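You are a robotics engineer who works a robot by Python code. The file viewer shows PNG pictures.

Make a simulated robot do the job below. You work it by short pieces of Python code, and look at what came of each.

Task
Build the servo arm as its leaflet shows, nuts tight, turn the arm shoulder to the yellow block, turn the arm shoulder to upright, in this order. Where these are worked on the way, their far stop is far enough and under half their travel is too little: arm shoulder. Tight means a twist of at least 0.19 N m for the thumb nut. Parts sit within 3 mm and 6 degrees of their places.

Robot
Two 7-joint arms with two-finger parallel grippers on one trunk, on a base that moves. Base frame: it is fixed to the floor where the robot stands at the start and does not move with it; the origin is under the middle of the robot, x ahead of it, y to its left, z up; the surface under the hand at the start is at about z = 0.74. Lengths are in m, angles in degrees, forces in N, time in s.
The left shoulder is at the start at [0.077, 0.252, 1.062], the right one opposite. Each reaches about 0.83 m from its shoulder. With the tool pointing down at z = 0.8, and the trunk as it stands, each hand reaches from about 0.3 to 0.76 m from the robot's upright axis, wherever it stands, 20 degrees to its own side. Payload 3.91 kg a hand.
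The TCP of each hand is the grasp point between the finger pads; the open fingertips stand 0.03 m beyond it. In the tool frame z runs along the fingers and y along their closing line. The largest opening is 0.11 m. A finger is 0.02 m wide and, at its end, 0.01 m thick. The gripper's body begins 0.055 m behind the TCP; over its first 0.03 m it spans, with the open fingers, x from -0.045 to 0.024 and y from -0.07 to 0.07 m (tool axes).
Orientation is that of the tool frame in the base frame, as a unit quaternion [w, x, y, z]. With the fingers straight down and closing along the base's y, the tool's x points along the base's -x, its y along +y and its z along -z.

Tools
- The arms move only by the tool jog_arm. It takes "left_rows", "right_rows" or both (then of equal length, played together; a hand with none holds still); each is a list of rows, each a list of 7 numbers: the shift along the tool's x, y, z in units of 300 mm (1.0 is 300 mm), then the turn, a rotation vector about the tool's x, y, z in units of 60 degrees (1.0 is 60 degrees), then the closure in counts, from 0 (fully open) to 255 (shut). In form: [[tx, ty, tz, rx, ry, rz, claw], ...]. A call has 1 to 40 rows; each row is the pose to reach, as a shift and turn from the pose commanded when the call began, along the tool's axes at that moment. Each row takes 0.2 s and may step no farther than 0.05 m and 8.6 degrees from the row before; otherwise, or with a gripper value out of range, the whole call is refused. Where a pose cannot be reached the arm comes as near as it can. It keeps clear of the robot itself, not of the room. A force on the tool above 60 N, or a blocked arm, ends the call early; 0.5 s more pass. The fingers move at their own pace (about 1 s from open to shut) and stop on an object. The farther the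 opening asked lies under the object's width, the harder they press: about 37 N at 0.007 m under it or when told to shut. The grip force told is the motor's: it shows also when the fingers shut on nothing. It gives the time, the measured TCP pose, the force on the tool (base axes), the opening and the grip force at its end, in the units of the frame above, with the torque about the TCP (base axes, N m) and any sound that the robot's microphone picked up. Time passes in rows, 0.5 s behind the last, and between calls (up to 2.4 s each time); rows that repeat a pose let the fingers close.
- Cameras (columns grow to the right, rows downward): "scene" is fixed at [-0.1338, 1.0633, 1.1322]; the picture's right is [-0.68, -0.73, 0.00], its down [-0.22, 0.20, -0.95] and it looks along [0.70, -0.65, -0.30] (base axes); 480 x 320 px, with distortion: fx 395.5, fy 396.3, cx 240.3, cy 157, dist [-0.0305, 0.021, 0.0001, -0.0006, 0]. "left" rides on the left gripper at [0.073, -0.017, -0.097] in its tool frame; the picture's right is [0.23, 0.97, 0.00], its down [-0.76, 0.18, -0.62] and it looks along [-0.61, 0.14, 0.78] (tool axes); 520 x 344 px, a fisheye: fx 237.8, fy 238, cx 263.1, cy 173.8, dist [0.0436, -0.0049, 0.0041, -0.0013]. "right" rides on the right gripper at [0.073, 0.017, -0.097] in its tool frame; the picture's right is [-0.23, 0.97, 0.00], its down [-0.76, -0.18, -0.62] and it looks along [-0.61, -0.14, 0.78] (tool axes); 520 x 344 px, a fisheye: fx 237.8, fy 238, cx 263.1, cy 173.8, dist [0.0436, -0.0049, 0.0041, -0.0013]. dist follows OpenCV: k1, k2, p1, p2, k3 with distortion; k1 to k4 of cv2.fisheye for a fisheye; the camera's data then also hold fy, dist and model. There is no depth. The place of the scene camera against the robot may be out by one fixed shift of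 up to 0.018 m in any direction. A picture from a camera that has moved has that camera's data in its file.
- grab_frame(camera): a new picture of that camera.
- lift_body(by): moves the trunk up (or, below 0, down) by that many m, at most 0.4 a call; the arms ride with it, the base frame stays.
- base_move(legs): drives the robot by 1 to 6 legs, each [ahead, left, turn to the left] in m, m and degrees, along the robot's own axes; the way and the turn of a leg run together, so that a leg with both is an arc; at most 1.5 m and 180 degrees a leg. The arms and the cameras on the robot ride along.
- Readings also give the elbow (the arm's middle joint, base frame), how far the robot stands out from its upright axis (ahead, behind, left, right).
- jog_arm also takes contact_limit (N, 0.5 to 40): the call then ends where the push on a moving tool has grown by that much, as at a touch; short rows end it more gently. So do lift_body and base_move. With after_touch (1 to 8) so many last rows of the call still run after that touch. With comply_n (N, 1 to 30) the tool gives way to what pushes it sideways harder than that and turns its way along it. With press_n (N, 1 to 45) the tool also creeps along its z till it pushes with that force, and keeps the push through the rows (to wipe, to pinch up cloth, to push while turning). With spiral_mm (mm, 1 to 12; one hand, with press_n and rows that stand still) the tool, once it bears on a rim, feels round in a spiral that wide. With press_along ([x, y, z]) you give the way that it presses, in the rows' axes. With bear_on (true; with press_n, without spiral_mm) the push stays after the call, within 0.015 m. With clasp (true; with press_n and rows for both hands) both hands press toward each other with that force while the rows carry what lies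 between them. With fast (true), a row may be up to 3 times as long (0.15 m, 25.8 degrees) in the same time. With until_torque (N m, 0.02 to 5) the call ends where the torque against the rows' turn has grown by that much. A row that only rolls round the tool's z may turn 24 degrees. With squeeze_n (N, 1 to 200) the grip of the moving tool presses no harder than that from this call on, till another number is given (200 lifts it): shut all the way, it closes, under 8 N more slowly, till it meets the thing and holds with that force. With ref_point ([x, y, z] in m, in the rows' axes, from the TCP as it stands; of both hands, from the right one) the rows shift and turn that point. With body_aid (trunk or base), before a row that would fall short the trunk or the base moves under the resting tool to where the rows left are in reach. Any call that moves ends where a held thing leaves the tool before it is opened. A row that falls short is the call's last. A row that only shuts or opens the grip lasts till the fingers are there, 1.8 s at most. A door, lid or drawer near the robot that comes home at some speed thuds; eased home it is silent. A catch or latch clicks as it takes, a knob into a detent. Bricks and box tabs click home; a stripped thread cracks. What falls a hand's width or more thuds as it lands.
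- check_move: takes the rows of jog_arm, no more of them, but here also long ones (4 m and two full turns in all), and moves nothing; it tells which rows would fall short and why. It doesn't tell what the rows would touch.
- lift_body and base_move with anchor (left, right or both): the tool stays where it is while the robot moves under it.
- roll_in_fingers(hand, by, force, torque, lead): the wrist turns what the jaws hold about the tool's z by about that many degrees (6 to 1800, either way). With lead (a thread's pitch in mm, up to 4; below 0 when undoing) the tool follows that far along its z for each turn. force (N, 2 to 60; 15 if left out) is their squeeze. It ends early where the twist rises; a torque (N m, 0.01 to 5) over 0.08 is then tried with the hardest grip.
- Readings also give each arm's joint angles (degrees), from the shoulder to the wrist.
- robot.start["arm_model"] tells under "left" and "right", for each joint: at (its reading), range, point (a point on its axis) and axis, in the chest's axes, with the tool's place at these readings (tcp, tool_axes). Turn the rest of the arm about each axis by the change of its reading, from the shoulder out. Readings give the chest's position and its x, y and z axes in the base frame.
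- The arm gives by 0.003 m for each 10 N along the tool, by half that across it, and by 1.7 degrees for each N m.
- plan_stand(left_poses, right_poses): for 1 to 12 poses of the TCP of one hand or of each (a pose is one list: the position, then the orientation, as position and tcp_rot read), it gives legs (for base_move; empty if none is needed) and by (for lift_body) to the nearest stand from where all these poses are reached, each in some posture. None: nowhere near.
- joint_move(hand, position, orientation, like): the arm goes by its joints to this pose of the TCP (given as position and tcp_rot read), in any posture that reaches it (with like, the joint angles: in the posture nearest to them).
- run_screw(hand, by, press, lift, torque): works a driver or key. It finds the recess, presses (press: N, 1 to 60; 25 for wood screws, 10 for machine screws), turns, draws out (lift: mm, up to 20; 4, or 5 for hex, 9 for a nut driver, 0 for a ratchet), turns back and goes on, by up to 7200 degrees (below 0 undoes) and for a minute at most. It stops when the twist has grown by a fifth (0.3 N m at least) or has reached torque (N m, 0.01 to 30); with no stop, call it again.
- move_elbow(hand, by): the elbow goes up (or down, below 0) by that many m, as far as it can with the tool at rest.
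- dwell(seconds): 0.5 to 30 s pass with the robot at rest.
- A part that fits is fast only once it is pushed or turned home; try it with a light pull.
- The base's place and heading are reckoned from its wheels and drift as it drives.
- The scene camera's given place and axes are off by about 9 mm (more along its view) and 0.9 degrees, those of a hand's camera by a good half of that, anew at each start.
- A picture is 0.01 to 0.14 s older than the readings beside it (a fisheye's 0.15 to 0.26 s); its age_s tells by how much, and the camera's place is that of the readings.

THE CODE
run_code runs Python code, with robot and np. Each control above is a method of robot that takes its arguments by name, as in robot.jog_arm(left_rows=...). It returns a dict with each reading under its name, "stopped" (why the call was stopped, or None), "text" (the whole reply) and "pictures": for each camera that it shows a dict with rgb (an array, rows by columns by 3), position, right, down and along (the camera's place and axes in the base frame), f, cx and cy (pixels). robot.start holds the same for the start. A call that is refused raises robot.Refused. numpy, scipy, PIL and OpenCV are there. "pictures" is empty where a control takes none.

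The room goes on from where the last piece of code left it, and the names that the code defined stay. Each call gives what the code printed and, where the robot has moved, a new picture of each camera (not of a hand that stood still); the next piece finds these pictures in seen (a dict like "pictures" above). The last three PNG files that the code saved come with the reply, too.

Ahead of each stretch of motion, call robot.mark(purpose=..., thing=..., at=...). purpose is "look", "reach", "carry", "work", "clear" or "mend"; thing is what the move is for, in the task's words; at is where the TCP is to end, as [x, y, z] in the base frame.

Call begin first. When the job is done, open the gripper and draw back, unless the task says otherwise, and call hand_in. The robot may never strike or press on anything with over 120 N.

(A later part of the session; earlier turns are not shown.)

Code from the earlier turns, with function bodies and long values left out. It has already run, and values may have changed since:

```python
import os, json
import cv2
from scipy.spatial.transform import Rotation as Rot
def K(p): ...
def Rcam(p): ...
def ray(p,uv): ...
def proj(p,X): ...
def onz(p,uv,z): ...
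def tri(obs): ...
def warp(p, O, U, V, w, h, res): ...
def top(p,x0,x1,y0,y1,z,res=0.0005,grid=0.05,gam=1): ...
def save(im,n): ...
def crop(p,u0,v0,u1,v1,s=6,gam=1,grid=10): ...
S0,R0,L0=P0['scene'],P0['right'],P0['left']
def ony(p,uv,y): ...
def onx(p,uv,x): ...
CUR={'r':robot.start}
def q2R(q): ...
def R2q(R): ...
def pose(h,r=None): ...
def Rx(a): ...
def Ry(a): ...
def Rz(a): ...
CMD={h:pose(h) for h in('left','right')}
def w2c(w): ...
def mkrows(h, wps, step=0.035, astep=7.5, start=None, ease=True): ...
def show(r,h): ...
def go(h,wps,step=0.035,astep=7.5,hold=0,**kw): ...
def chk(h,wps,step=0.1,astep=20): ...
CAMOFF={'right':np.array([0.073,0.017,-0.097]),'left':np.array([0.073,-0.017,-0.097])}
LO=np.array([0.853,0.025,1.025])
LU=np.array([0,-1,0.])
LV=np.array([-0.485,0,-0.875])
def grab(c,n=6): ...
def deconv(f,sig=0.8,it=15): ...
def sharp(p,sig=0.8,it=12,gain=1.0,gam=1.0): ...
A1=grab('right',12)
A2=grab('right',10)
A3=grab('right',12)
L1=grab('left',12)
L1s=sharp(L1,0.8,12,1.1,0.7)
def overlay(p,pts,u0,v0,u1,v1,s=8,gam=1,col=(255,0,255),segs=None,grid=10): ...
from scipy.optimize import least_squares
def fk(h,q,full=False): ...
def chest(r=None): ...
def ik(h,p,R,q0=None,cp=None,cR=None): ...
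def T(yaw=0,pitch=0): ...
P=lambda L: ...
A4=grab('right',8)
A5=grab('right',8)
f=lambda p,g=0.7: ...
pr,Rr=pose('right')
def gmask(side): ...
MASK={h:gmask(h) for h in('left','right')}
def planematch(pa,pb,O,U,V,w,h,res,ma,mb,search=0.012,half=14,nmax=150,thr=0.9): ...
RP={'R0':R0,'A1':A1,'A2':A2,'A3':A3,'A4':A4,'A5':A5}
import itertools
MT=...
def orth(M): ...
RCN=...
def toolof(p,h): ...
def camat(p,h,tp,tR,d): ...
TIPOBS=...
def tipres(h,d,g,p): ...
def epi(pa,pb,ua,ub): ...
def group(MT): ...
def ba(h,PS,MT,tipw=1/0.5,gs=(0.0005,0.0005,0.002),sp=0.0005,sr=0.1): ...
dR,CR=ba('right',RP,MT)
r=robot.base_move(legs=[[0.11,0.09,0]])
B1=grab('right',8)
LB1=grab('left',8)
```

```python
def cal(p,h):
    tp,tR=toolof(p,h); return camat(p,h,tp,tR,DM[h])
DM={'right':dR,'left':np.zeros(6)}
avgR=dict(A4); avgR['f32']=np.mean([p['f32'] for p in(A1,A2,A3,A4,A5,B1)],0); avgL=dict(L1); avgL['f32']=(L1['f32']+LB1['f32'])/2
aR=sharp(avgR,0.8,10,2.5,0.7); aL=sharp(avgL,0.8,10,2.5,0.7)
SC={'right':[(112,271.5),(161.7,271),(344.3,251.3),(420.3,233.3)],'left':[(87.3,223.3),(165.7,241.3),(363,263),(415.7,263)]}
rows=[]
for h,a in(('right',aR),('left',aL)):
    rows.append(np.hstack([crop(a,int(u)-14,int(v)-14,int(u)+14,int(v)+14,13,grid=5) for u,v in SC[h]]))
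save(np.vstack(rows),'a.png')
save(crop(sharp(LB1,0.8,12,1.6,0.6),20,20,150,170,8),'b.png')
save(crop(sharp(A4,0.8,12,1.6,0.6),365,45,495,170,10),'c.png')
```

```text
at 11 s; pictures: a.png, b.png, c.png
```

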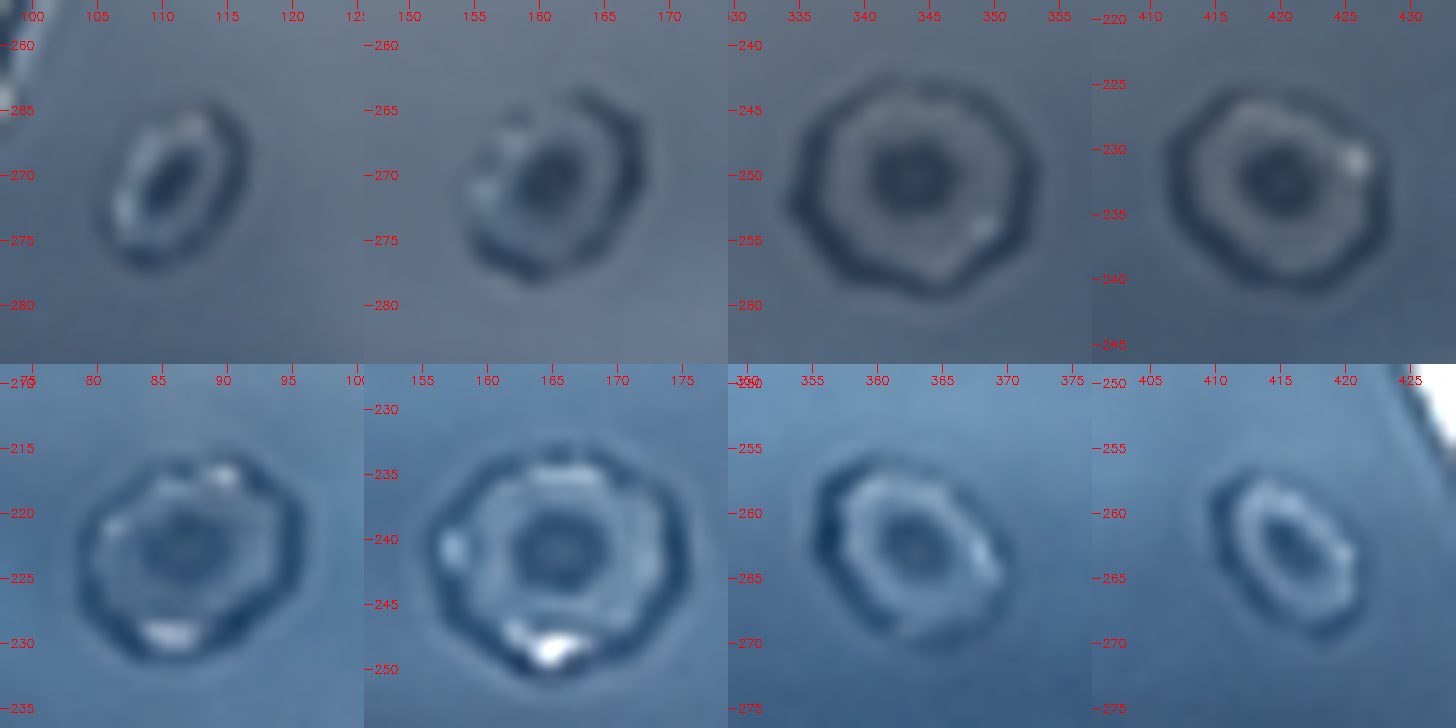

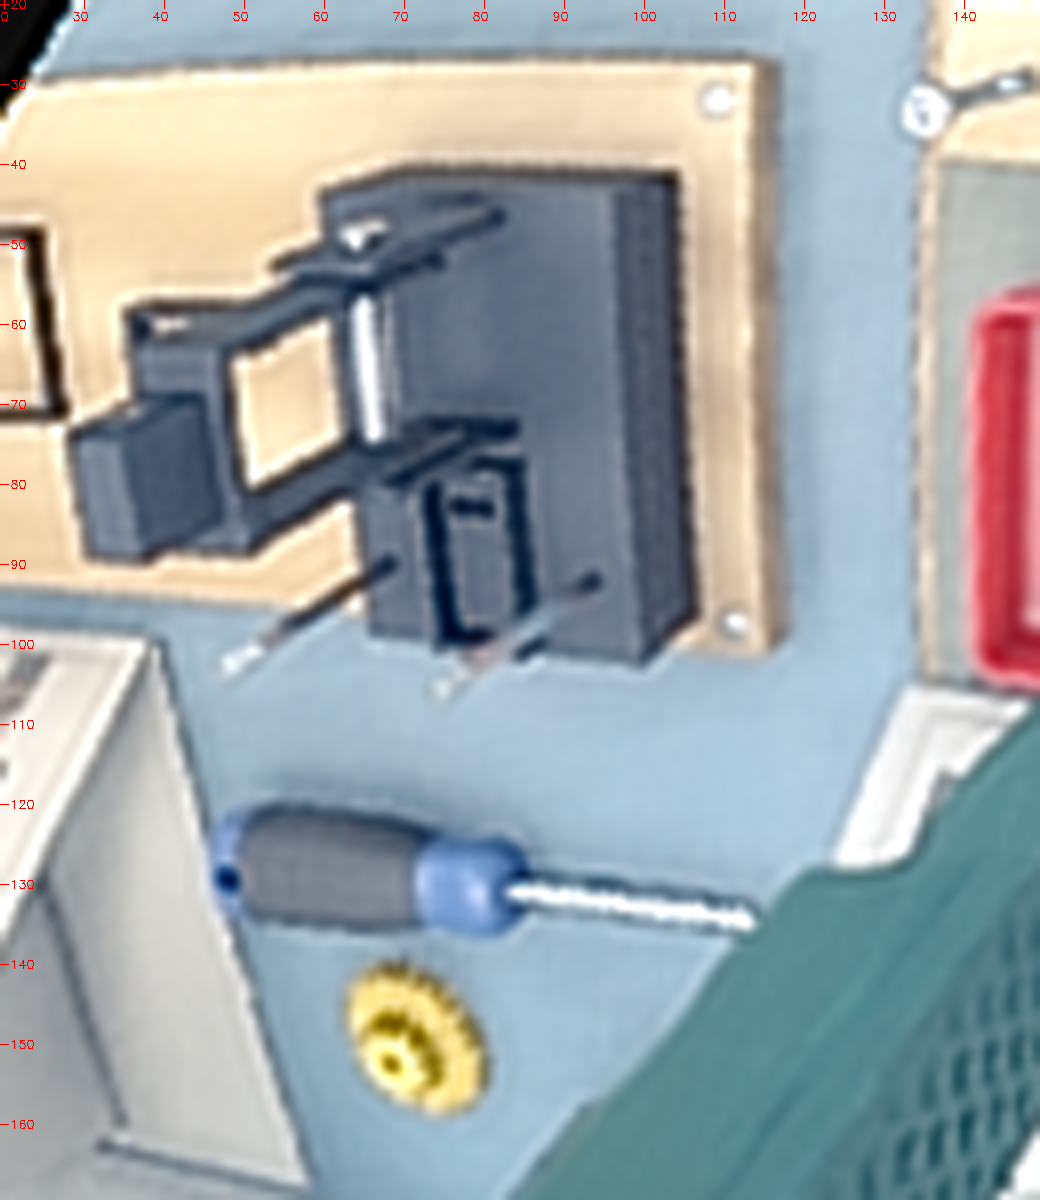

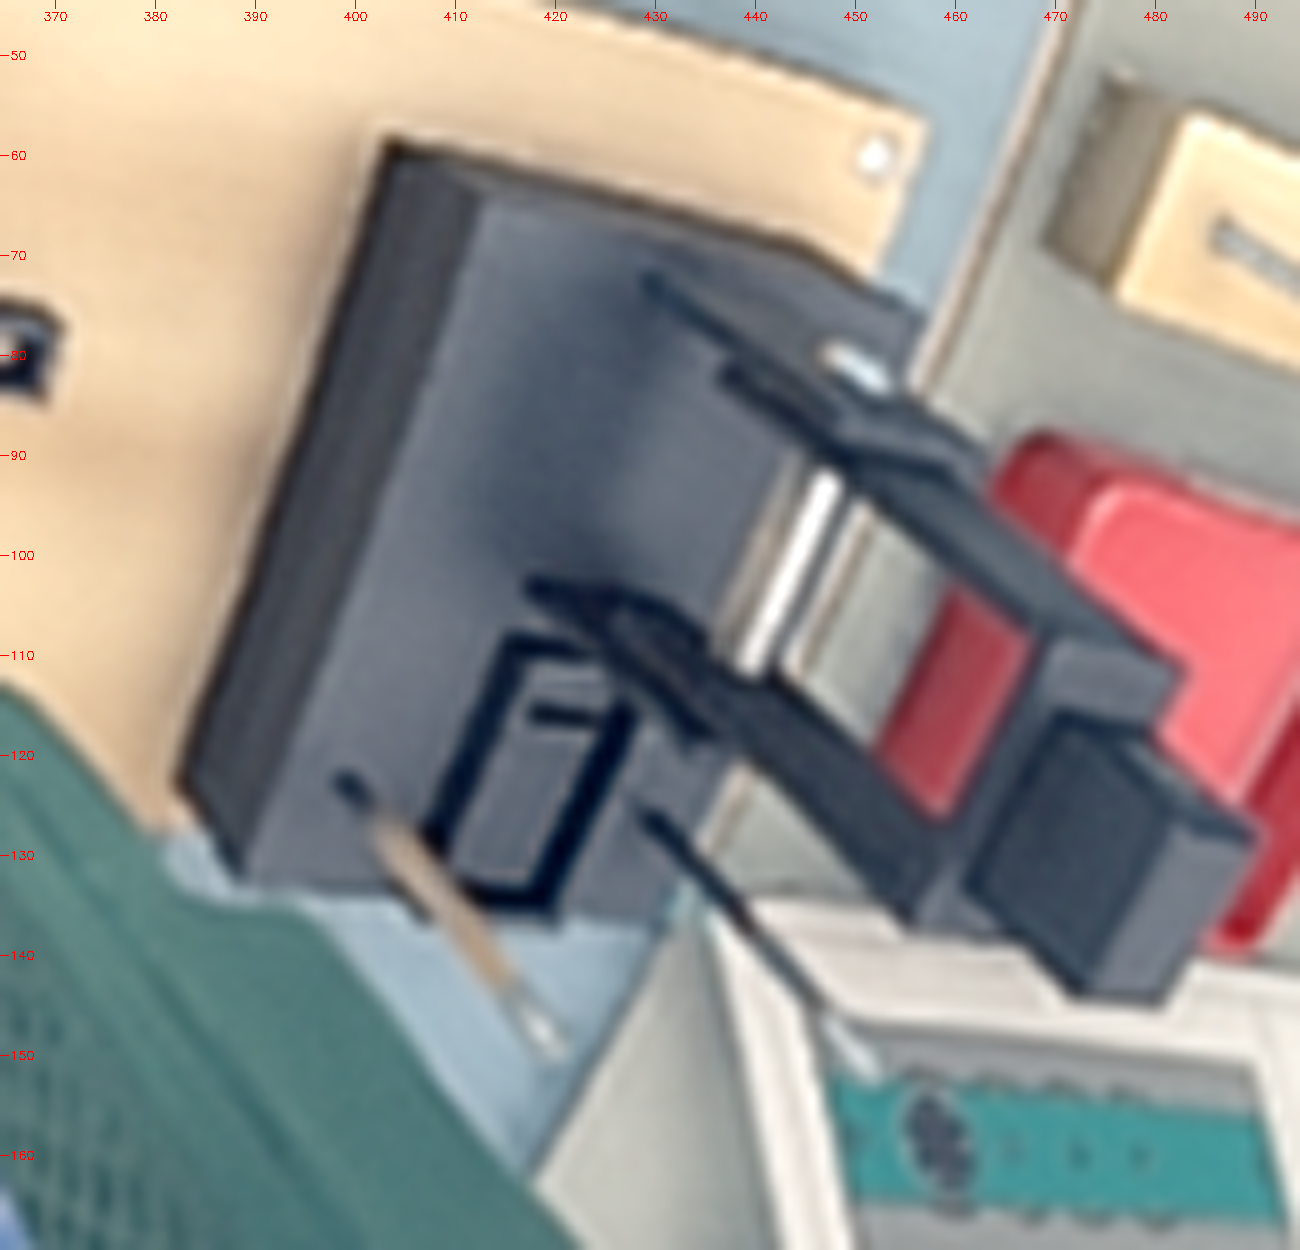

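```python
SC={'right':[(110.5,270.6),(160.7,270.5),(343.7,250.0),(420.0,232.5)],'left':[(86.8,222.7),(165.5,241.0),(362.7,262.3),(416.0,262.7)]}
def ba2(PS,HS,MT,frames,sp=0.0009,sr=0.13,verbose=True):
    G=group(MT); names=list(PS); T0={k:toolof(PS[k],HS[k]) for k in names}; nf=max(frames.values()); o=19+3*nf
    def cams(x):
        C={}
        for i,k in enumerate(names):
            tp,tR=T0[k]; tp=tp+x[o+6*i:o+3+6*i]; tR=Rot.from_rotvec(x[o+3+6*i:o+6+6*i]).as_matrix()@tR
            fr=frames[k]
            if fr: 
                b=x[19+3*(fr-1):22+3*(fr-1)]; Q=Rz(np.degrees(b[2])); tp=Q@tp+[b[0],b[1],0]; tR=Q@tR
            C[k]=camat(PS[k],HS[k],tp,tR,x[:6] if HS[k]=='right' else x[6:12])
        return C
    def grip(x):
        out=[]
        for h,d in(('right',x[:6]),('left',x[6:12])):
            out.append(tipres(h,d,np.array([0.01,0.055,0.03])+x[12:15],A1)/0.5)
            g=np.array([0.021,-0.062,0.045,0.02])+x[15:19]; q=camat(A1,h,np.zeros(3),np.eye(3),d)
            out.append((proj(q,[[g[0],y,g[1]] for y in(-g[2],-g[3],g[3],g[2])])-SC[h]).ravel()/0.3)
        return np.concatenate(out)
    def f(x):
        x=x*1e-3; C=cams(x); e=np.concatenate([epi(C[a],C[b],m[:,:2],m[:,2:]) for (a,b),m in G.items()])/0.2
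        e=np.sign(e)*np.sqrt(2*np.log1p(e*e/2))
        pr=x[o:].reshape(-1,6)/np.array([sp]*3+[np.radians(sr)]*3)
        return np.r_[e,pr.ravel(),grip(x),x[12:15]/[0.0005,0.0005,0.001],x[15:19]/0.02,x[:12]/np.tile([.005]*3+[.01]*3,2),x[19:o]/0.005]
    s=least_squares(f,np.zeros(o+6*len(names))); x=s.x*1e-3; C=cams(x); sd=np.sqrt(np.diag(np.linalg.inv(s.jac.T@s.jac)))
    for h,i in(('right',0),('left',6)): print(h,'d mm',np.round(x[i:i+3]*1e3,2),'rot deg',np.round(np.degrees(x[i+3:i+6]),2),'sd',np.round(sd[i:i+6],2))
    print('tip',np.round(x[12:15]*1e3,2),'screw',np.round(np.array([0.021,-0.062,0.045,0.02])+x[15:19],4),'frames',np.round(x[19:o]*1e3,2),'gripres',np.round(grip(x),1))
    if verbose:
        for i,k in enumerate(names): print(k,np.round(x[o+6*i:o+3+6*i]*1e3,2),np.round(np.degrees(x[o+3+6*i:o+6+6*i]),2))
    return {'right':x[:6],'left':x[6:12]},C
PS=dict(RP); PS.update(B1=B1,L1=L1,LB1=LB1); HS={k:('left' if k[0]=='L' else 'right') for k in PS}
FR={k:(0 if k in('B1','LB1') else 1) for k in PS}
def addm(k,others,z=0.758,reg=(0.80,0.85,1.28,0.45),leaf=True):
    out=[]
    for a in others:
        if a==k: continue
        pa,pb=cal(PS[a],HS[a]),cal(PS[k],HS[k])
        m1=planematch(pa,pb,LO+0.02*LU,LU,LV,0.40,0.31,0.0006,MASK[HS[a]],MASK[HS[k]]) if leaf else []
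        m2=planematch(pa,pb,[reg[0],reg[1],z],[0,-1,0],[-1,0,0],reg[2],reg[3],0.0007,MASK[HS[a]],MASK[HS[k]],half=12,search=0.015)
        print(a,k,len(m1),len(m2),end='; '); out+=[(a,k,u,v) for u,v in m1+m2]
    return out
MT+=addm('B1',list(RP)); MT+=addm('L1',['R0','A4','A3','B1']); MT+=addm('LB1',['L1','R0','A4','A3'])
DM,C=ba2(PS,HS,MT,FR)
for nme,a,b in[('studR top',(420,150),(48.5,102)),('studL top',(451.5,151),(75,105.3)),('studR base',(399,122.5),(68,90)),('studL base',(428.5,125.5),(93.7,92)),('screw FL',(451.8,60),(109.3,31.8)),('tongue top FR',(480.5,130),(28,74)),('tongue top FL',(490,128),(35.5,72)),('tongue top BR',(473,145),(30.3,89)),('tongue top BL',(481,145),(38,89.5)),('base top FR',(412.5,65),(59.5,43.5)),('base top BR',(388.5,133),(65.7,99))]:
    X,e=tri([(C['A4'],a),(C['LB1'],b)]); print(nme,np.round(X,4),e)
```

```text
R0 B1 11 30; A1 B1 0 0; A2 B1 2 1; A3 B1 17 24; A4 B1 10 29; A5 B1 7 39; R0 L1 2 19; A4 L1 14 9; A3 L1 11 0; B1 L1 8 0; L1 LB1 7 60; R0 LB1 4 6; A4 LB1 10 5; A3 LB1 8 1; right d mm [ 2.24 -0.46  1.59] rot deg [-0.39 -0.26 -0.13] sd [0.52 0.27 1.14 1.09 2.62 1.2 ]
left d mm [-2.31  3.27  2.29] rot deg [-0.83 -0.05 -0.07] sd [0.5  0.25 1.14 1.13 2.84 1.44]
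tip [-0.34  0.8  -1.02] screw [ 0.0238 -0.065   0.0456  0.025 ] frames [ 1.15  0.16 -0.06] gripres [ 0.3 -0.7  0.9 -0.1  0.2 -0.4 -0.4  0.3 -0.1  0.1  0.  -0.2  0.   0.5
 -0.1 -0.3 -0.2  0.3  0.2  0.   0.5  0.8 -0.2 -0.3 -0.4  0.   0.3 -0.5
  0.4  0.5 -0.7 -0.2]
R0 [ 0.39 -0.55  0.72] [-0.09 -0.13 -0.15]
A1 [-2.   -0.19 -0.38] [0.04 0.31 0.06]
A2 [ 0.51 -3.26 -1.03] [0.05 0.23 0.06]
A3 [0.68 0.26 0.26] [-0.04 -0.11 -0.08]
A4 [0.14 1.   0.13] [-0.09 -0.12 -0.06]
A5 [ 0.87  2.31 -0.11] [ 0.07 -0.16  0.36]
B1 [ 0.37 -0.71 -0.16] [-0.1  -0.1  -0.13]
L1 [-0.55  0.43  0.19] [0.02 0.01 0.05]
LB1 [-0.41  0.7   0.38] [-0.04  0.02  0.02]
studR top [0.6598 0.149  0.8407] [2.2, 2.2]
studL top [0.6596 0.2069 0.84  ] [1.0, 1.0]
studR base [0.6599 0.1468 0.7832] [0.2, 0.2]
studL base [0.6602 0.2041 0.781 ] [0.1, 0.1]
screw FL [0.5612 0.2234 0.7536] [0.1, 0.1]
tongue top FR [0.5945 0.1689 0.8886] [1.7, 1.7]
tongue top FL [0.5913 0.1846 0.8877] [1.2, 1.2]
tongue top BR [0.6142 0.1699 0.8898] [0.4, 0.4]
tongue top BL [0.6141 0.1853 0.8888] [0.0, 0.0]
base top FR [0.5767 0.1367 0.7814] [0.2, 0.2]
base top BR [0.6788 0.1368 0.7826] [0.0, 0.0]
at 11 s; pictures: none, as the robot has not moved
```

```python
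q=camat(aR,'right',np.zeros(3),np.eye(3),DM['right']); q['rgb']=sharp(A2,0.8,10,1.5,0.7)['rgb']
print(np.round(onx(q,[[351.3,114.5],[366,113],[375,120],[384,134.5],[394,135.5],[410,156],[437,194]],0.0097),4))
print(np.round(onx(q,[[175,151],[165,153],[155,168],[151,179],[141,184],[130,206],[108,240]],0.0097),4))
save(top(dict(C['L1'],rgb=L1s['rgb']),0.35,0.72,0.05,0.42,0.753,0.0003),'a.png')
save(crop(sharp(C['A4'],0.8,12,1.3,0.6),440,0,500,50,16),'b.png')
save(crop(sharp(C['R0'],0.7,6,1.3,0.6),385,50,445,105,16),'c.png')
```

```text
[[ 0.0097  0.0556  0.0287]
 [ 0.0097  0.0646  0.0276]
 [ 0.0097  0.0662  0.0178]
 [ 0.0097  0.0646  0.002 ]
 [ 0.0097  0.0692 -0.0004]
 [ 0.0097  0.0688 -0.0182]
 [ 0.0097  0.0683 -0.0427]]
[[ 0.0097 -0.0557  0.0285]
 [ 0.0097 -0.0637  0.0292]
 [ 0.0097 -0.0652  0.0134]
 [ 0.0097 -0.0637  0.0026]
 [ 0.0097 -0.0697 -0.0003]
 [ 0.0097 -0.0693 -0.0179]
 [ 0.0097 -0.0732 -0.0399]]
at 11 s; pictures: a.png, b.png, c.png
```

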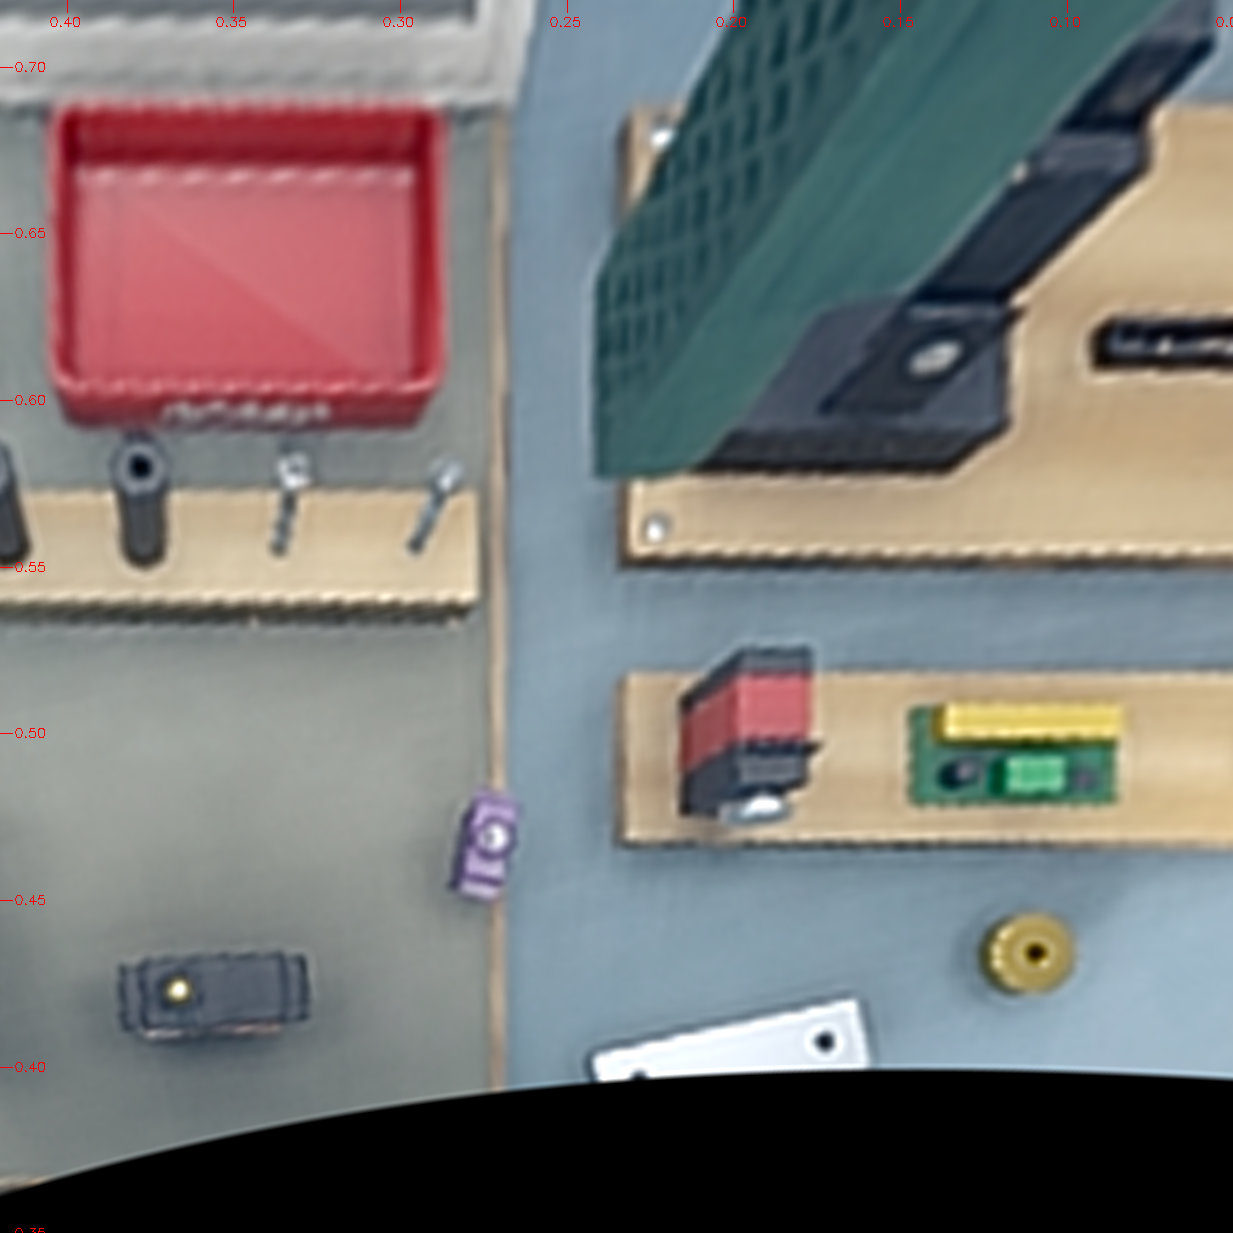

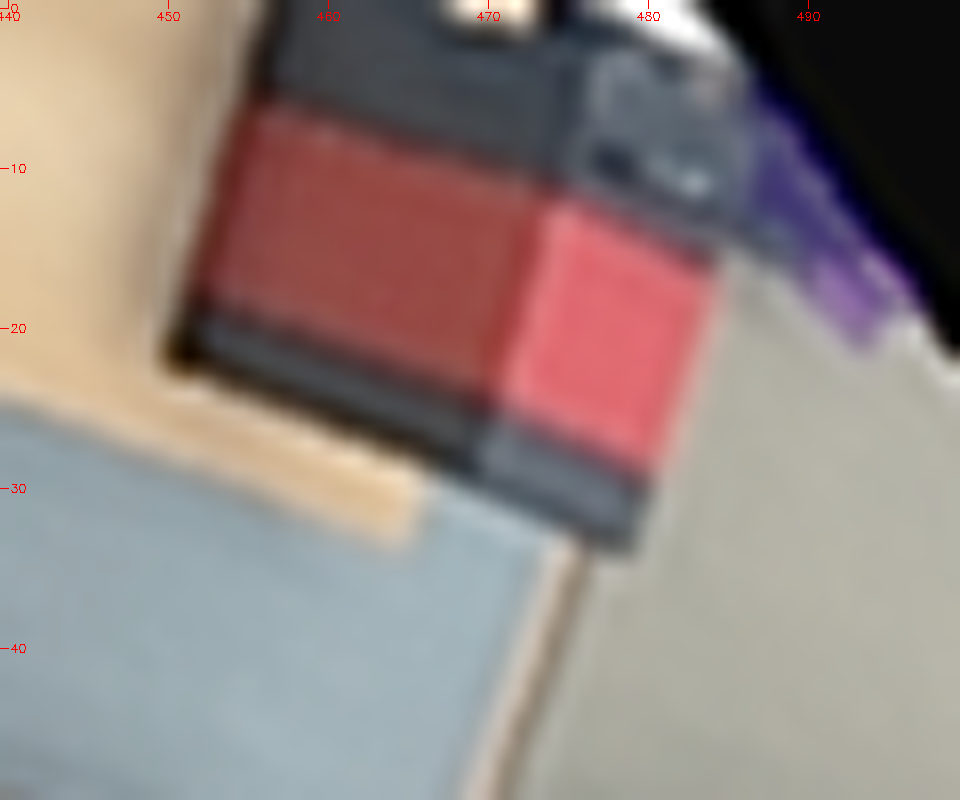

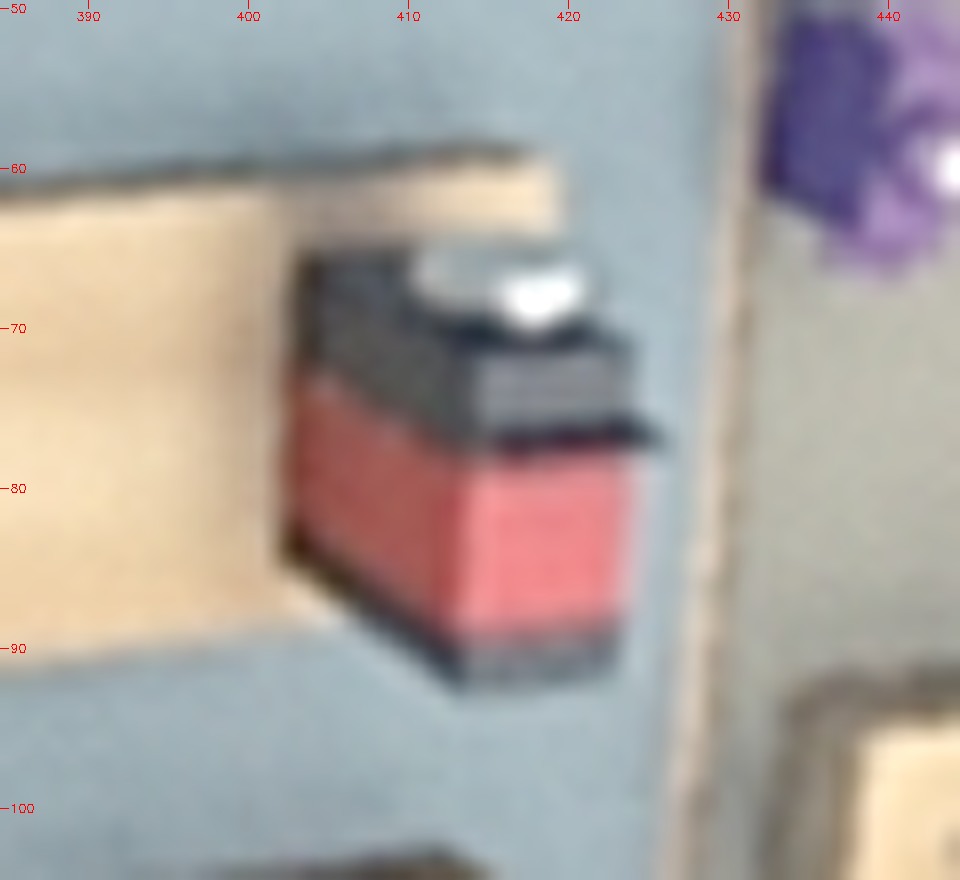

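```python
def box(lo,hi,R=np.eye(3),t=np.zeros(3),edges=True):
    return dict(lo=np.array(lo,float),hi=np.array(hi,float),R=np.array(R),t=np.array(t,float),edges=edges)
def bmm(x0,x1,y0,y1,z0,z1,**k): return box(np.array([x0,y0,z0])*1e-3,np.array([x1,y1,z1])*1e-3,**k)
def xf(bs,R,t): return [dict(b,R=R@b['R'],t=R@b['t']+t) for b in bs]
def bsegs(b):
    S=[];lo,hi=b['lo'],b['hi']
    for ax in range(3):
        o=[i for i in range(3) if i!=ax]
        for u in(lo,hi):
            for v in(lo,hi):
                a=lo.copy();a[o[0]]=u[o[0]];a[o[1]]=v[o[1]];c=a.copy();c[ax]=hi[ax]
                S.append((b['R']@a+b['t'],b['R']@c+b['t']))
    return S
def visible(p,X,bs,eps=0.0002):
    vis=np.ones(len(X),bool)
    for b in bs:
        lo=b['lo']+eps;hi=b['hi']-eps
        if np.any(hi<=lo): continue
        o=(p['position']-b['t'])@b['R']; d=(X-b['t'])@b['R']-o; d=np.where(abs(d)<1e-12,1e-12,d)
        t1=(lo-o)/d;t2=(hi-o)/d; tn=np.minimum(t1,t2).max(1);tf=np.maximum(t1,t2).min(1)
        vis&=~((tn<tf)&(tn<1)&(tf>0))
    return vis
def circ(c,r,ax=2,n=24):
    a=np.linspace(0,2*np.pi,n+1);o=[i for i in range(3) if i!=ax];P=np.tile(np.array(c,float),(n+1,1));P[:,o[0]]+=r*np.cos(a);P[:,o[1]]+=r*np.sin(a)
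    return [(P[i],P[i+1]) for i in range(n)]
def fingers(p,w):
    bs=[]
    for s in(-1,1):
        for th,z0,z1 in((0.0105,0,0.029),(0.0145,-0.06,0.001)):
            y=sorted([s*w/2,s*(w/2+th)]); bs.append(box([-0.01,y[0],z0],[0.01,y[1],z1],edges=False))
    bs.append(box([-0.045,-0.07,-0.09],[0.024,0.07,-0.054],edges=False))
    return xf(bs,p['tR'],p['tp'])
def draw(p,bs,segs=(),win=None,s=None,gam=1,col=(255,0,255),occ=(),pad=8,size=900,grid=10,both=False,focus=None):
    S=[x for b in bs if b['edges'] for x in bsegs(b)]+list(segs)
    X=np.concatenate([np.linspace(a,b,max(2,int(np.linalg.norm(np.array(b)-a)/0.0008))) for a,b in S]); v=visible(p,X,list(bs)+list(occ)); uv=proj(p,X[v])
    if win is None:
        w=uv if focus is None else proj(p,focus)
        win=[int(max(0,w[:,0].min()-pad)),int(max(0,w[:,1].min()-pad)),int(min(p['rgb'].shape[1],w[:,0].max()+pad)),int(min(p['rgb'].shape[0],w[:,1].max()+pad))]
    s=s or max(1,int(size/max(win[2]-win[0],win[3]-win[1])))
    im=crop(p,*win,s,gam,grid); raw=im.copy()
    for u,vv in uv: cv2.circle(im,(int(round((u-win[0]+.5)*s-.5)),int(round((vv-win[1]+.5)*s-.5))),1,col,-1)
    return hcat([raw,im]) if both else im
def hcat(L):
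    h=max(i.shape[0] for i in L); return np.hstack([np.pad(i,((0,h-i.shape[0]),(0,4),(0,0))) for i in L])
def vcat(L):
    w=max(i.shape[1] for i in L); return np.vstack([np.pad(i,((0,4),(0,w-i.shape[1]),(0,0))) for i in L])
def samples(bs,segs,ds=0.0015):
    return [x for b in bs if b['edges'] for x in bsegs(b)]+list(segs)
from scipy.ndimage import map_coordinates
def gradimg(p,sig=0.6):
    f=np.log(cv2.GaussianBlur(p.get('f32',p['rgb']).astype(np.float32),(0,0),sig)+12); return f
def efit(pics,model,x0,sig,rng=(2.5,1.5,1.0),occ=None,thr=0.04,ds=0.0015,verbose=True,masks=None):
    # model(x,i)->(boxes,segs) in base frame; sig: prior sd
    x=np.array(x0,float); x0=x.copy(); sig=np.array(sig,float); Gs=[gradimg(p) for p in pics]
    for R_ in rng:
        obs=[]
        for i,p in enumerate(pics):
            bs,sg=model(x,i); S=np.array(samples(bs,sg)); idx=[];tt=[]
            for j,(a,b) in enumerate(S):
                L=np.linalg.norm(b-a); m=max(1,int(L/ds)); t=(np.arange(m)+.5)/m
                if m>3: t=t[1:-1]
                idx+=[j]*len(t); tt+=list(t)
            idx=np.array(idx);tt=np.array(tt)[:,None]; X=S[idx,0]*(1-tt)+S[idx,1]*tt; D=S[idx,1]-S[idx,0]; D/=np.linalg.norm(D,axis=1)[:,None]
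            v=visible(p,X,list(bs)+list(occ[i] if occ else [])); uv=proj(p,X); tv=proj(p,X+D*1e-4)-uv; tv/=np.linalg.norm(tv,axis=1)[:,None]+1e-12; nv=np.c_[-tv[:,1],tv[:,0]]
            H,W=p['rgb'].shape[:2]; v&=(uv[:,0]>3)&(uv[:,0]<W-4)&(uv[:,1]>3)&(uv[:,1]<H-4)
            if p['model']=='fisheye': v&=np.hypot(uv[:,0]-263,uv[:,1]-174)<268
            if masks: v&=masks[i][np.clip(uv[:,1],0,H-1).astype(int),np.clip(uv[:,0],0,W-1).astype(int)]>0
            o=np.arange(-R_-.5,R_+.51,0.125); pr=0
            for k in(-1,0,1):
                Q=uv[:,None]+o[None,:,None]*nv[:,None]+k*tv[:,None]
                pr=pr+np.stack([map_coordinates(np.exp(Gs[i][...,c]),[Q[...,1],Q[...,0]],order=3,mode='nearest') for c in range(3)],-1)/3
            g=np.linalg.norm(pr[:,8:]-pr[:,:-8],axis=-1); oo=o[4:-4]; k=(g*np.exp(-0.25*(oo/R_)**2)).argmax(1); ar=np.arange(len(k))
            for _ in range(8):
                kp=np.minimum(k+1,len(oo)-1);km=np.maximum(k-1,0); k=np.where(g[ar,kp]>g[ar,k],kp,np.where(g[ar,km]>g[ar,k],km,k))
            gm=g[ar,k]/np.linalg.norm(pr.mean(1),axis=-1)
            v&=(k>0)&(k<len(oo)-1)&(gm>thr)
            obs.append((idx[v],tt[v],uv[v]+oo[k[v]][:,None]*nv[v],nv[v],np.sqrt(np.minimum(gm[v]/0.15,1))))
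        def res(z,raw=False):
            xx=x0+z*sig; out=[]
            for i,p in enumerate(pics):
                idx,tt,uv,nv,w=obs[i]; S=np.array(samples(*model(xx,i))); X=S[idx,0]*(1-tt)+S[idx,1]*tt
                e=np.sum((proj(p,X)-uv)*nv,1)
                if not raw: e=e/0.35; e=0.6*w*np.sign(e)*np.sqrt(2*np.log1p(e*e/2))
                out.append(e)
            return out if raw else np.concatenate(out+[z])
        s=least_squares(res,(x-x0)/sig,diff_step=None,x_scale=1.0); x=x0+s.x*sig
    sd=np.sqrt(np.diag(np.linalg.inv(s.jac.T@s.jac)))*sig
    if verbose: print('fit',np.round(x,2),'\n sd',np.round(sd,2),'n',[len(o[0]) for o in obs],'med',[round(float(np.median(abs(e))),2) for e in res(s.x,True) if len(e)])
    return x
SITE=dict(t=np.array([0.604,0.176,0.753]),R=np.eye(3))
def basem(d=None):
    bs=[bmm(-52,84,-410,57,-12,0),bmm(-27,75,-39,39,0,29),bmm(-11,11,-8,8,115,136),bmm(-20,20,-10,10,109,115),bmm(-20,-15,-10,10,45,109),bmm(15,20,-10,10,45,109),bmm(-26,-21,-12,12,29,72),bmm(21,26,-12,12,29,72),
        bmm(30,76,-13,-10.5,29,37),bmm(30,76,10.5,13,29,37),bmm(73,76,-13,13,29,37),bmm(30,33,-13,13,29,37)]
    return bs,[(np.array([56,y,29])*1e-3,np.array([56,y,88])*1e-3) for y in(-29,29)]
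def place(m,R,t): return xf(m[0],R,t),[(R@np.array(a)+t,R@np.array(b)+t) for a,b in m[1]]
bs,sg=place(basem(),SITE['R'],SITE['t'])
foc=SITE['t']+np.array([[x,y,z] for x in(-.03,.08) for y in(-.04,.04) for z in(0,.1)]+[[0,0,.14]])
save(hcat([draw(sharp(C[k],0.8,12,1.6,0.6),bs,sg,focus=foc,size=850) for k in('A4','LB1')]),'a.png')
```

```text
at 11 s; pictures: a.png
```

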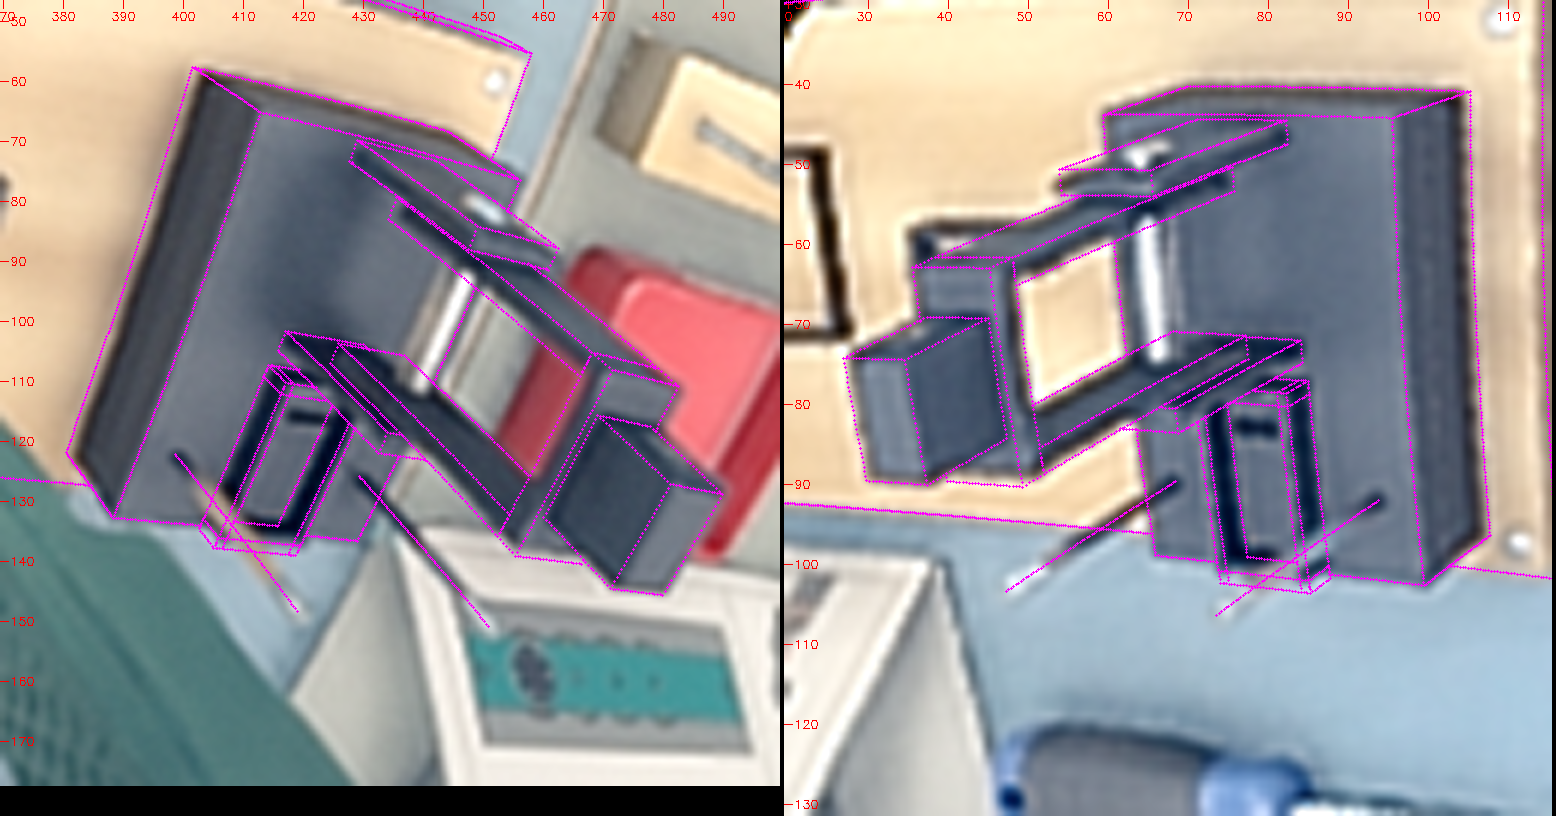

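```python
pk=[0.645,0.195,0.94];Rk=T(-75)
qt,e=ik('left',pk,Rk,q0=[110,20,-70,75,75,-105,0]); print(qt,e)
qs=np.array(CUR['r']['left_joint angles']); cp,cR=chest()
for t in np.linspace(0,1,11):
    p,R,pts=fk('left',qs+(qt-qs)*t,True); print(round(t,1),np.round(cp+cR@p,3),np.round(cR@R[:,2],2),'elbow',np.round(cp+cR@pts[3],2))
chk('left',[(pk,Rk,0)],step=0.05,astep=8)
chk('left',[([0.495,0.205,0.85],T(),0),([0.495,0.205,0.81],T(),0),([0.52,0.19,0.96],T(),0),([0.657,0.176,0.96],T(),0),([0.657,0.176,0.84],T(),0)],step=0.05,astep=8)
```

```text
[ 114.   23.  -66.   93.   82. -110.   -9.] 0.0
0.0 [0.57  0.471 1.033] [ 0.  0. -1.] elbow [0.3  0.62 1.21]
0.1 [0.551 0.539 1.025] [ 0.04 -0.05 -1.  ] elbow [0.25 0.65 1.18]
0.2 [0.533 0.581 0.997] [ 0.05 -0.14 -0.99] elbow [0.22 0.67 1.13]
0.3 [0.526 0.595 0.957] [ 0.06 -0.24 -0.97] elbow [0.22 0.67 1.08]
0.4 [0.535 0.579 0.915] [ 0.04 -0.33 -0.94] elbow [0.23 0.67 1.02]
0.5 [0.557 0.537 0.882] [-0.   -0.41 -0.91] elbow [0.26 0.66 0.98]
0.6 [0.586 0.476 0.866] [-0.06 -0.44 -0.89] elbow [0.31 0.63 0.95]
0.7 [0.614 0.403 0.868] [-0.11 -0.42 -0.9 ] elbow [0.37 0.59 0.94]
0.8 [0.635 0.327 0.885] [-0.13 -0.33 -0.93] elbow [0.42 0.55 0.95]
0.9 [0.645 0.254 0.913] [-0.09 -0.19 -0.98] elbow [0.47 0.5  0.98]
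1.0 [0.645 0.19  0.945] [ 0.02 -0.01 -1.  ] elbow [0.5  0.45 1.03]
left hand would fall short: row 9, 10 (row 9: joint 2 at its end (1 is at the shoulder); short by 0.013 m and 3.0 degrees; another posture of the arm reaches the last pose; with body_aid the robot looks for a place from which the rows are in reach)
left hand would fall short: row 12, 13, 14, 15, 16, 17, 18 (row 12: joint 2 at its end (1 is at the shoulder); short by 0.018 m and 0.0 degrees; another posture of the arm reaches the last pose; with body_aid the robot looks for a place from which the rows are in reach)
at 11 s; pictures: scene
```

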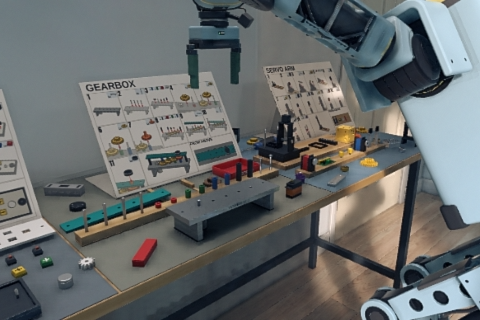

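```python
pk0=[0.61,0.23,1.02];Rk0=T(-60)
qt,e=ik('left',pk0,Rk0,q0=[120,20,-75,90,85,-105,0]); print(qt,e)
robot.mark(purpose='look',thing='servo pocket of the arm base',at=pk)
r=robot.joint_move(hand='left',position=pk0,orientation=[float(x) for x in R2q(Rk0)],like=[float(x) for x in qt]); CUR['r']=r; show(r,'left'); print(r['left_elbow'])
CMD['left']=(np.array(pk0),Rk0)
L2=grab('left',8)
chk('left',[(pk,Rk,0),([0.495,0.205,0.93],T(),0),([0.495,0.205,0.81],T(),0),([0.52,0.19,0.96],T(),0),([0.657,0.176,0.96],T(),0),([0.657,0.176,0.84],T(),0)],step=0.05,astep=8)
```

```text
[ 125.   31.  -68.   99.   97. -112.   10.] 0.0
t 16.7 stopped: None | p [0.6093 0.2298 1.0208] z [ 0.001 -0.005 -1.   ] y [ 0.865  0.501 -0.001] F [0.0, 0.0, 0.1] M [0.0, 0.02, -0.03] w 0.11 gf 0.2 q [129.3, 31.6, -73.0, 98.8, 99.5, -109.0, 9.9]
[0.4828, 0.4933, 1.1042]
every row is in reach
at 17 s; pictures: scene, left
```

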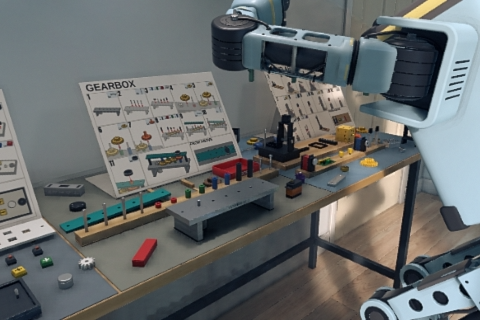

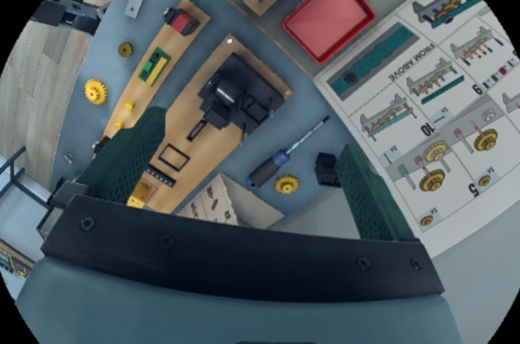

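```python
r=go('left',[([0.655,0.2,0.93],T(-80),0)],step=0.03)
L3=grab('left',12)
PS.update(L2=L2,L3=L3); HS.update(L2='left',L3='left'); FR.update(L2=0,L3=0)
MT+=addm('L2',['L1','LB1','R0','A4','B1'],leaf=False); MT+=addm('L3',['L2','L1','LB1','R0','A4','B1'],leaf=False)
DM,C=ba2(PS,HS,MT,FR)
save(draw(sharp(C['L3'],0.8,12,1.8,0.55),bs,sg,focus=foc,size=900,both=True),'a.png')
save(draw(sharp(C['L2'],0.8,12,1.8,0.55),bs,sg,focus=foc,size=900,both=True),'b.png')
```

```text
t 18.0 stopped: None | p [0.6551 0.199  0.9307] z [-0.001 -0.004 -1.   ] y [ 0.985  0.172 -0.002] F [0.2, 0.6, -0.2] M [-0.02, 0.04, 0.0] w 0.11 gf 0.1 q [125.6, 26.3, -84.7, 90.3, 93.2, -96.6, -15.6]
   > left joints allow a turn about the tool's z of: [150.0, -190.0]
L1 L2 0 33; LB1 L2 0 19; R0 L2 0 16; A4 L2 0 5; B1 L2 0 4; L2 L3 0 36; L1 L3 0 15; LB1 L3 0 11; R0 L3 0 11; A4 L3 0 6; B1 L3 0 4; right d mm [ 2.92 -0.2   0.94] rot deg [-0.36 -0.28 -0.09] sd [0.48 0.25 0.98 1.03 2.06 1.16]
left d mm [-1.67  3.    1.65] rot deg [-0.86 -0.07 -0.15] sd [0.45 0.22 0.98 1.02 1.81 1.27]
tip [-0.26  1.23 -0.68] screw [ 0.0239 -0.0653  0.0461  0.0253] frames [ 0.56  0.41 -1.91] gripres [ 0.5 -0.6  1.  -0.   0.2 -0.3 -0.5  0.4 -0.   0.  -0.1 -0.2  0.   0.5
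  0.  -0.3 -0.2  0.2  0.2 -0.   0.3  1.  -0.4 -0.1 -0.4 -0.1  0.5 -0.5
  0.5  0.6 -0.9 -0. ]
R0 [ 0.54 -0.38  0.29] [-0.08 -0.13 -0.16]
A1 [-2.06 -0.1   0.04] [0.02 0.3  0.07]
A2 [ 0.54 -3.34 -0.62] [0.02 0.23 0.07]
A3 [0.78 0.16 0.67] [-0.06 -0.11 -0.06]
A4 [ 0.09  1.17 -0.04] [-0.09 -0.13 -0.05]
A5 [ 0.81  2.48 -0.19] [ 0.09 -0.16  0.37]
B1 [-0.56 -1.39 -0.24] [-0.08 -0.07 -0.22]
L1 [-0.68  0.02  0.55] [ 0.06  0.01 -0.02]
LB1 [-0.49 -0.61  0.85] [-0.02  0.02 -0.16]
L2 [-0.15  0.93 -0.58] [-0.17  0.1   0.1 ]
L3 [ 1.18  1.05 -0.74] [ 0.1  -0.05  0.26]
at 18 s; pictures: scene, left, a.png, b.png
```

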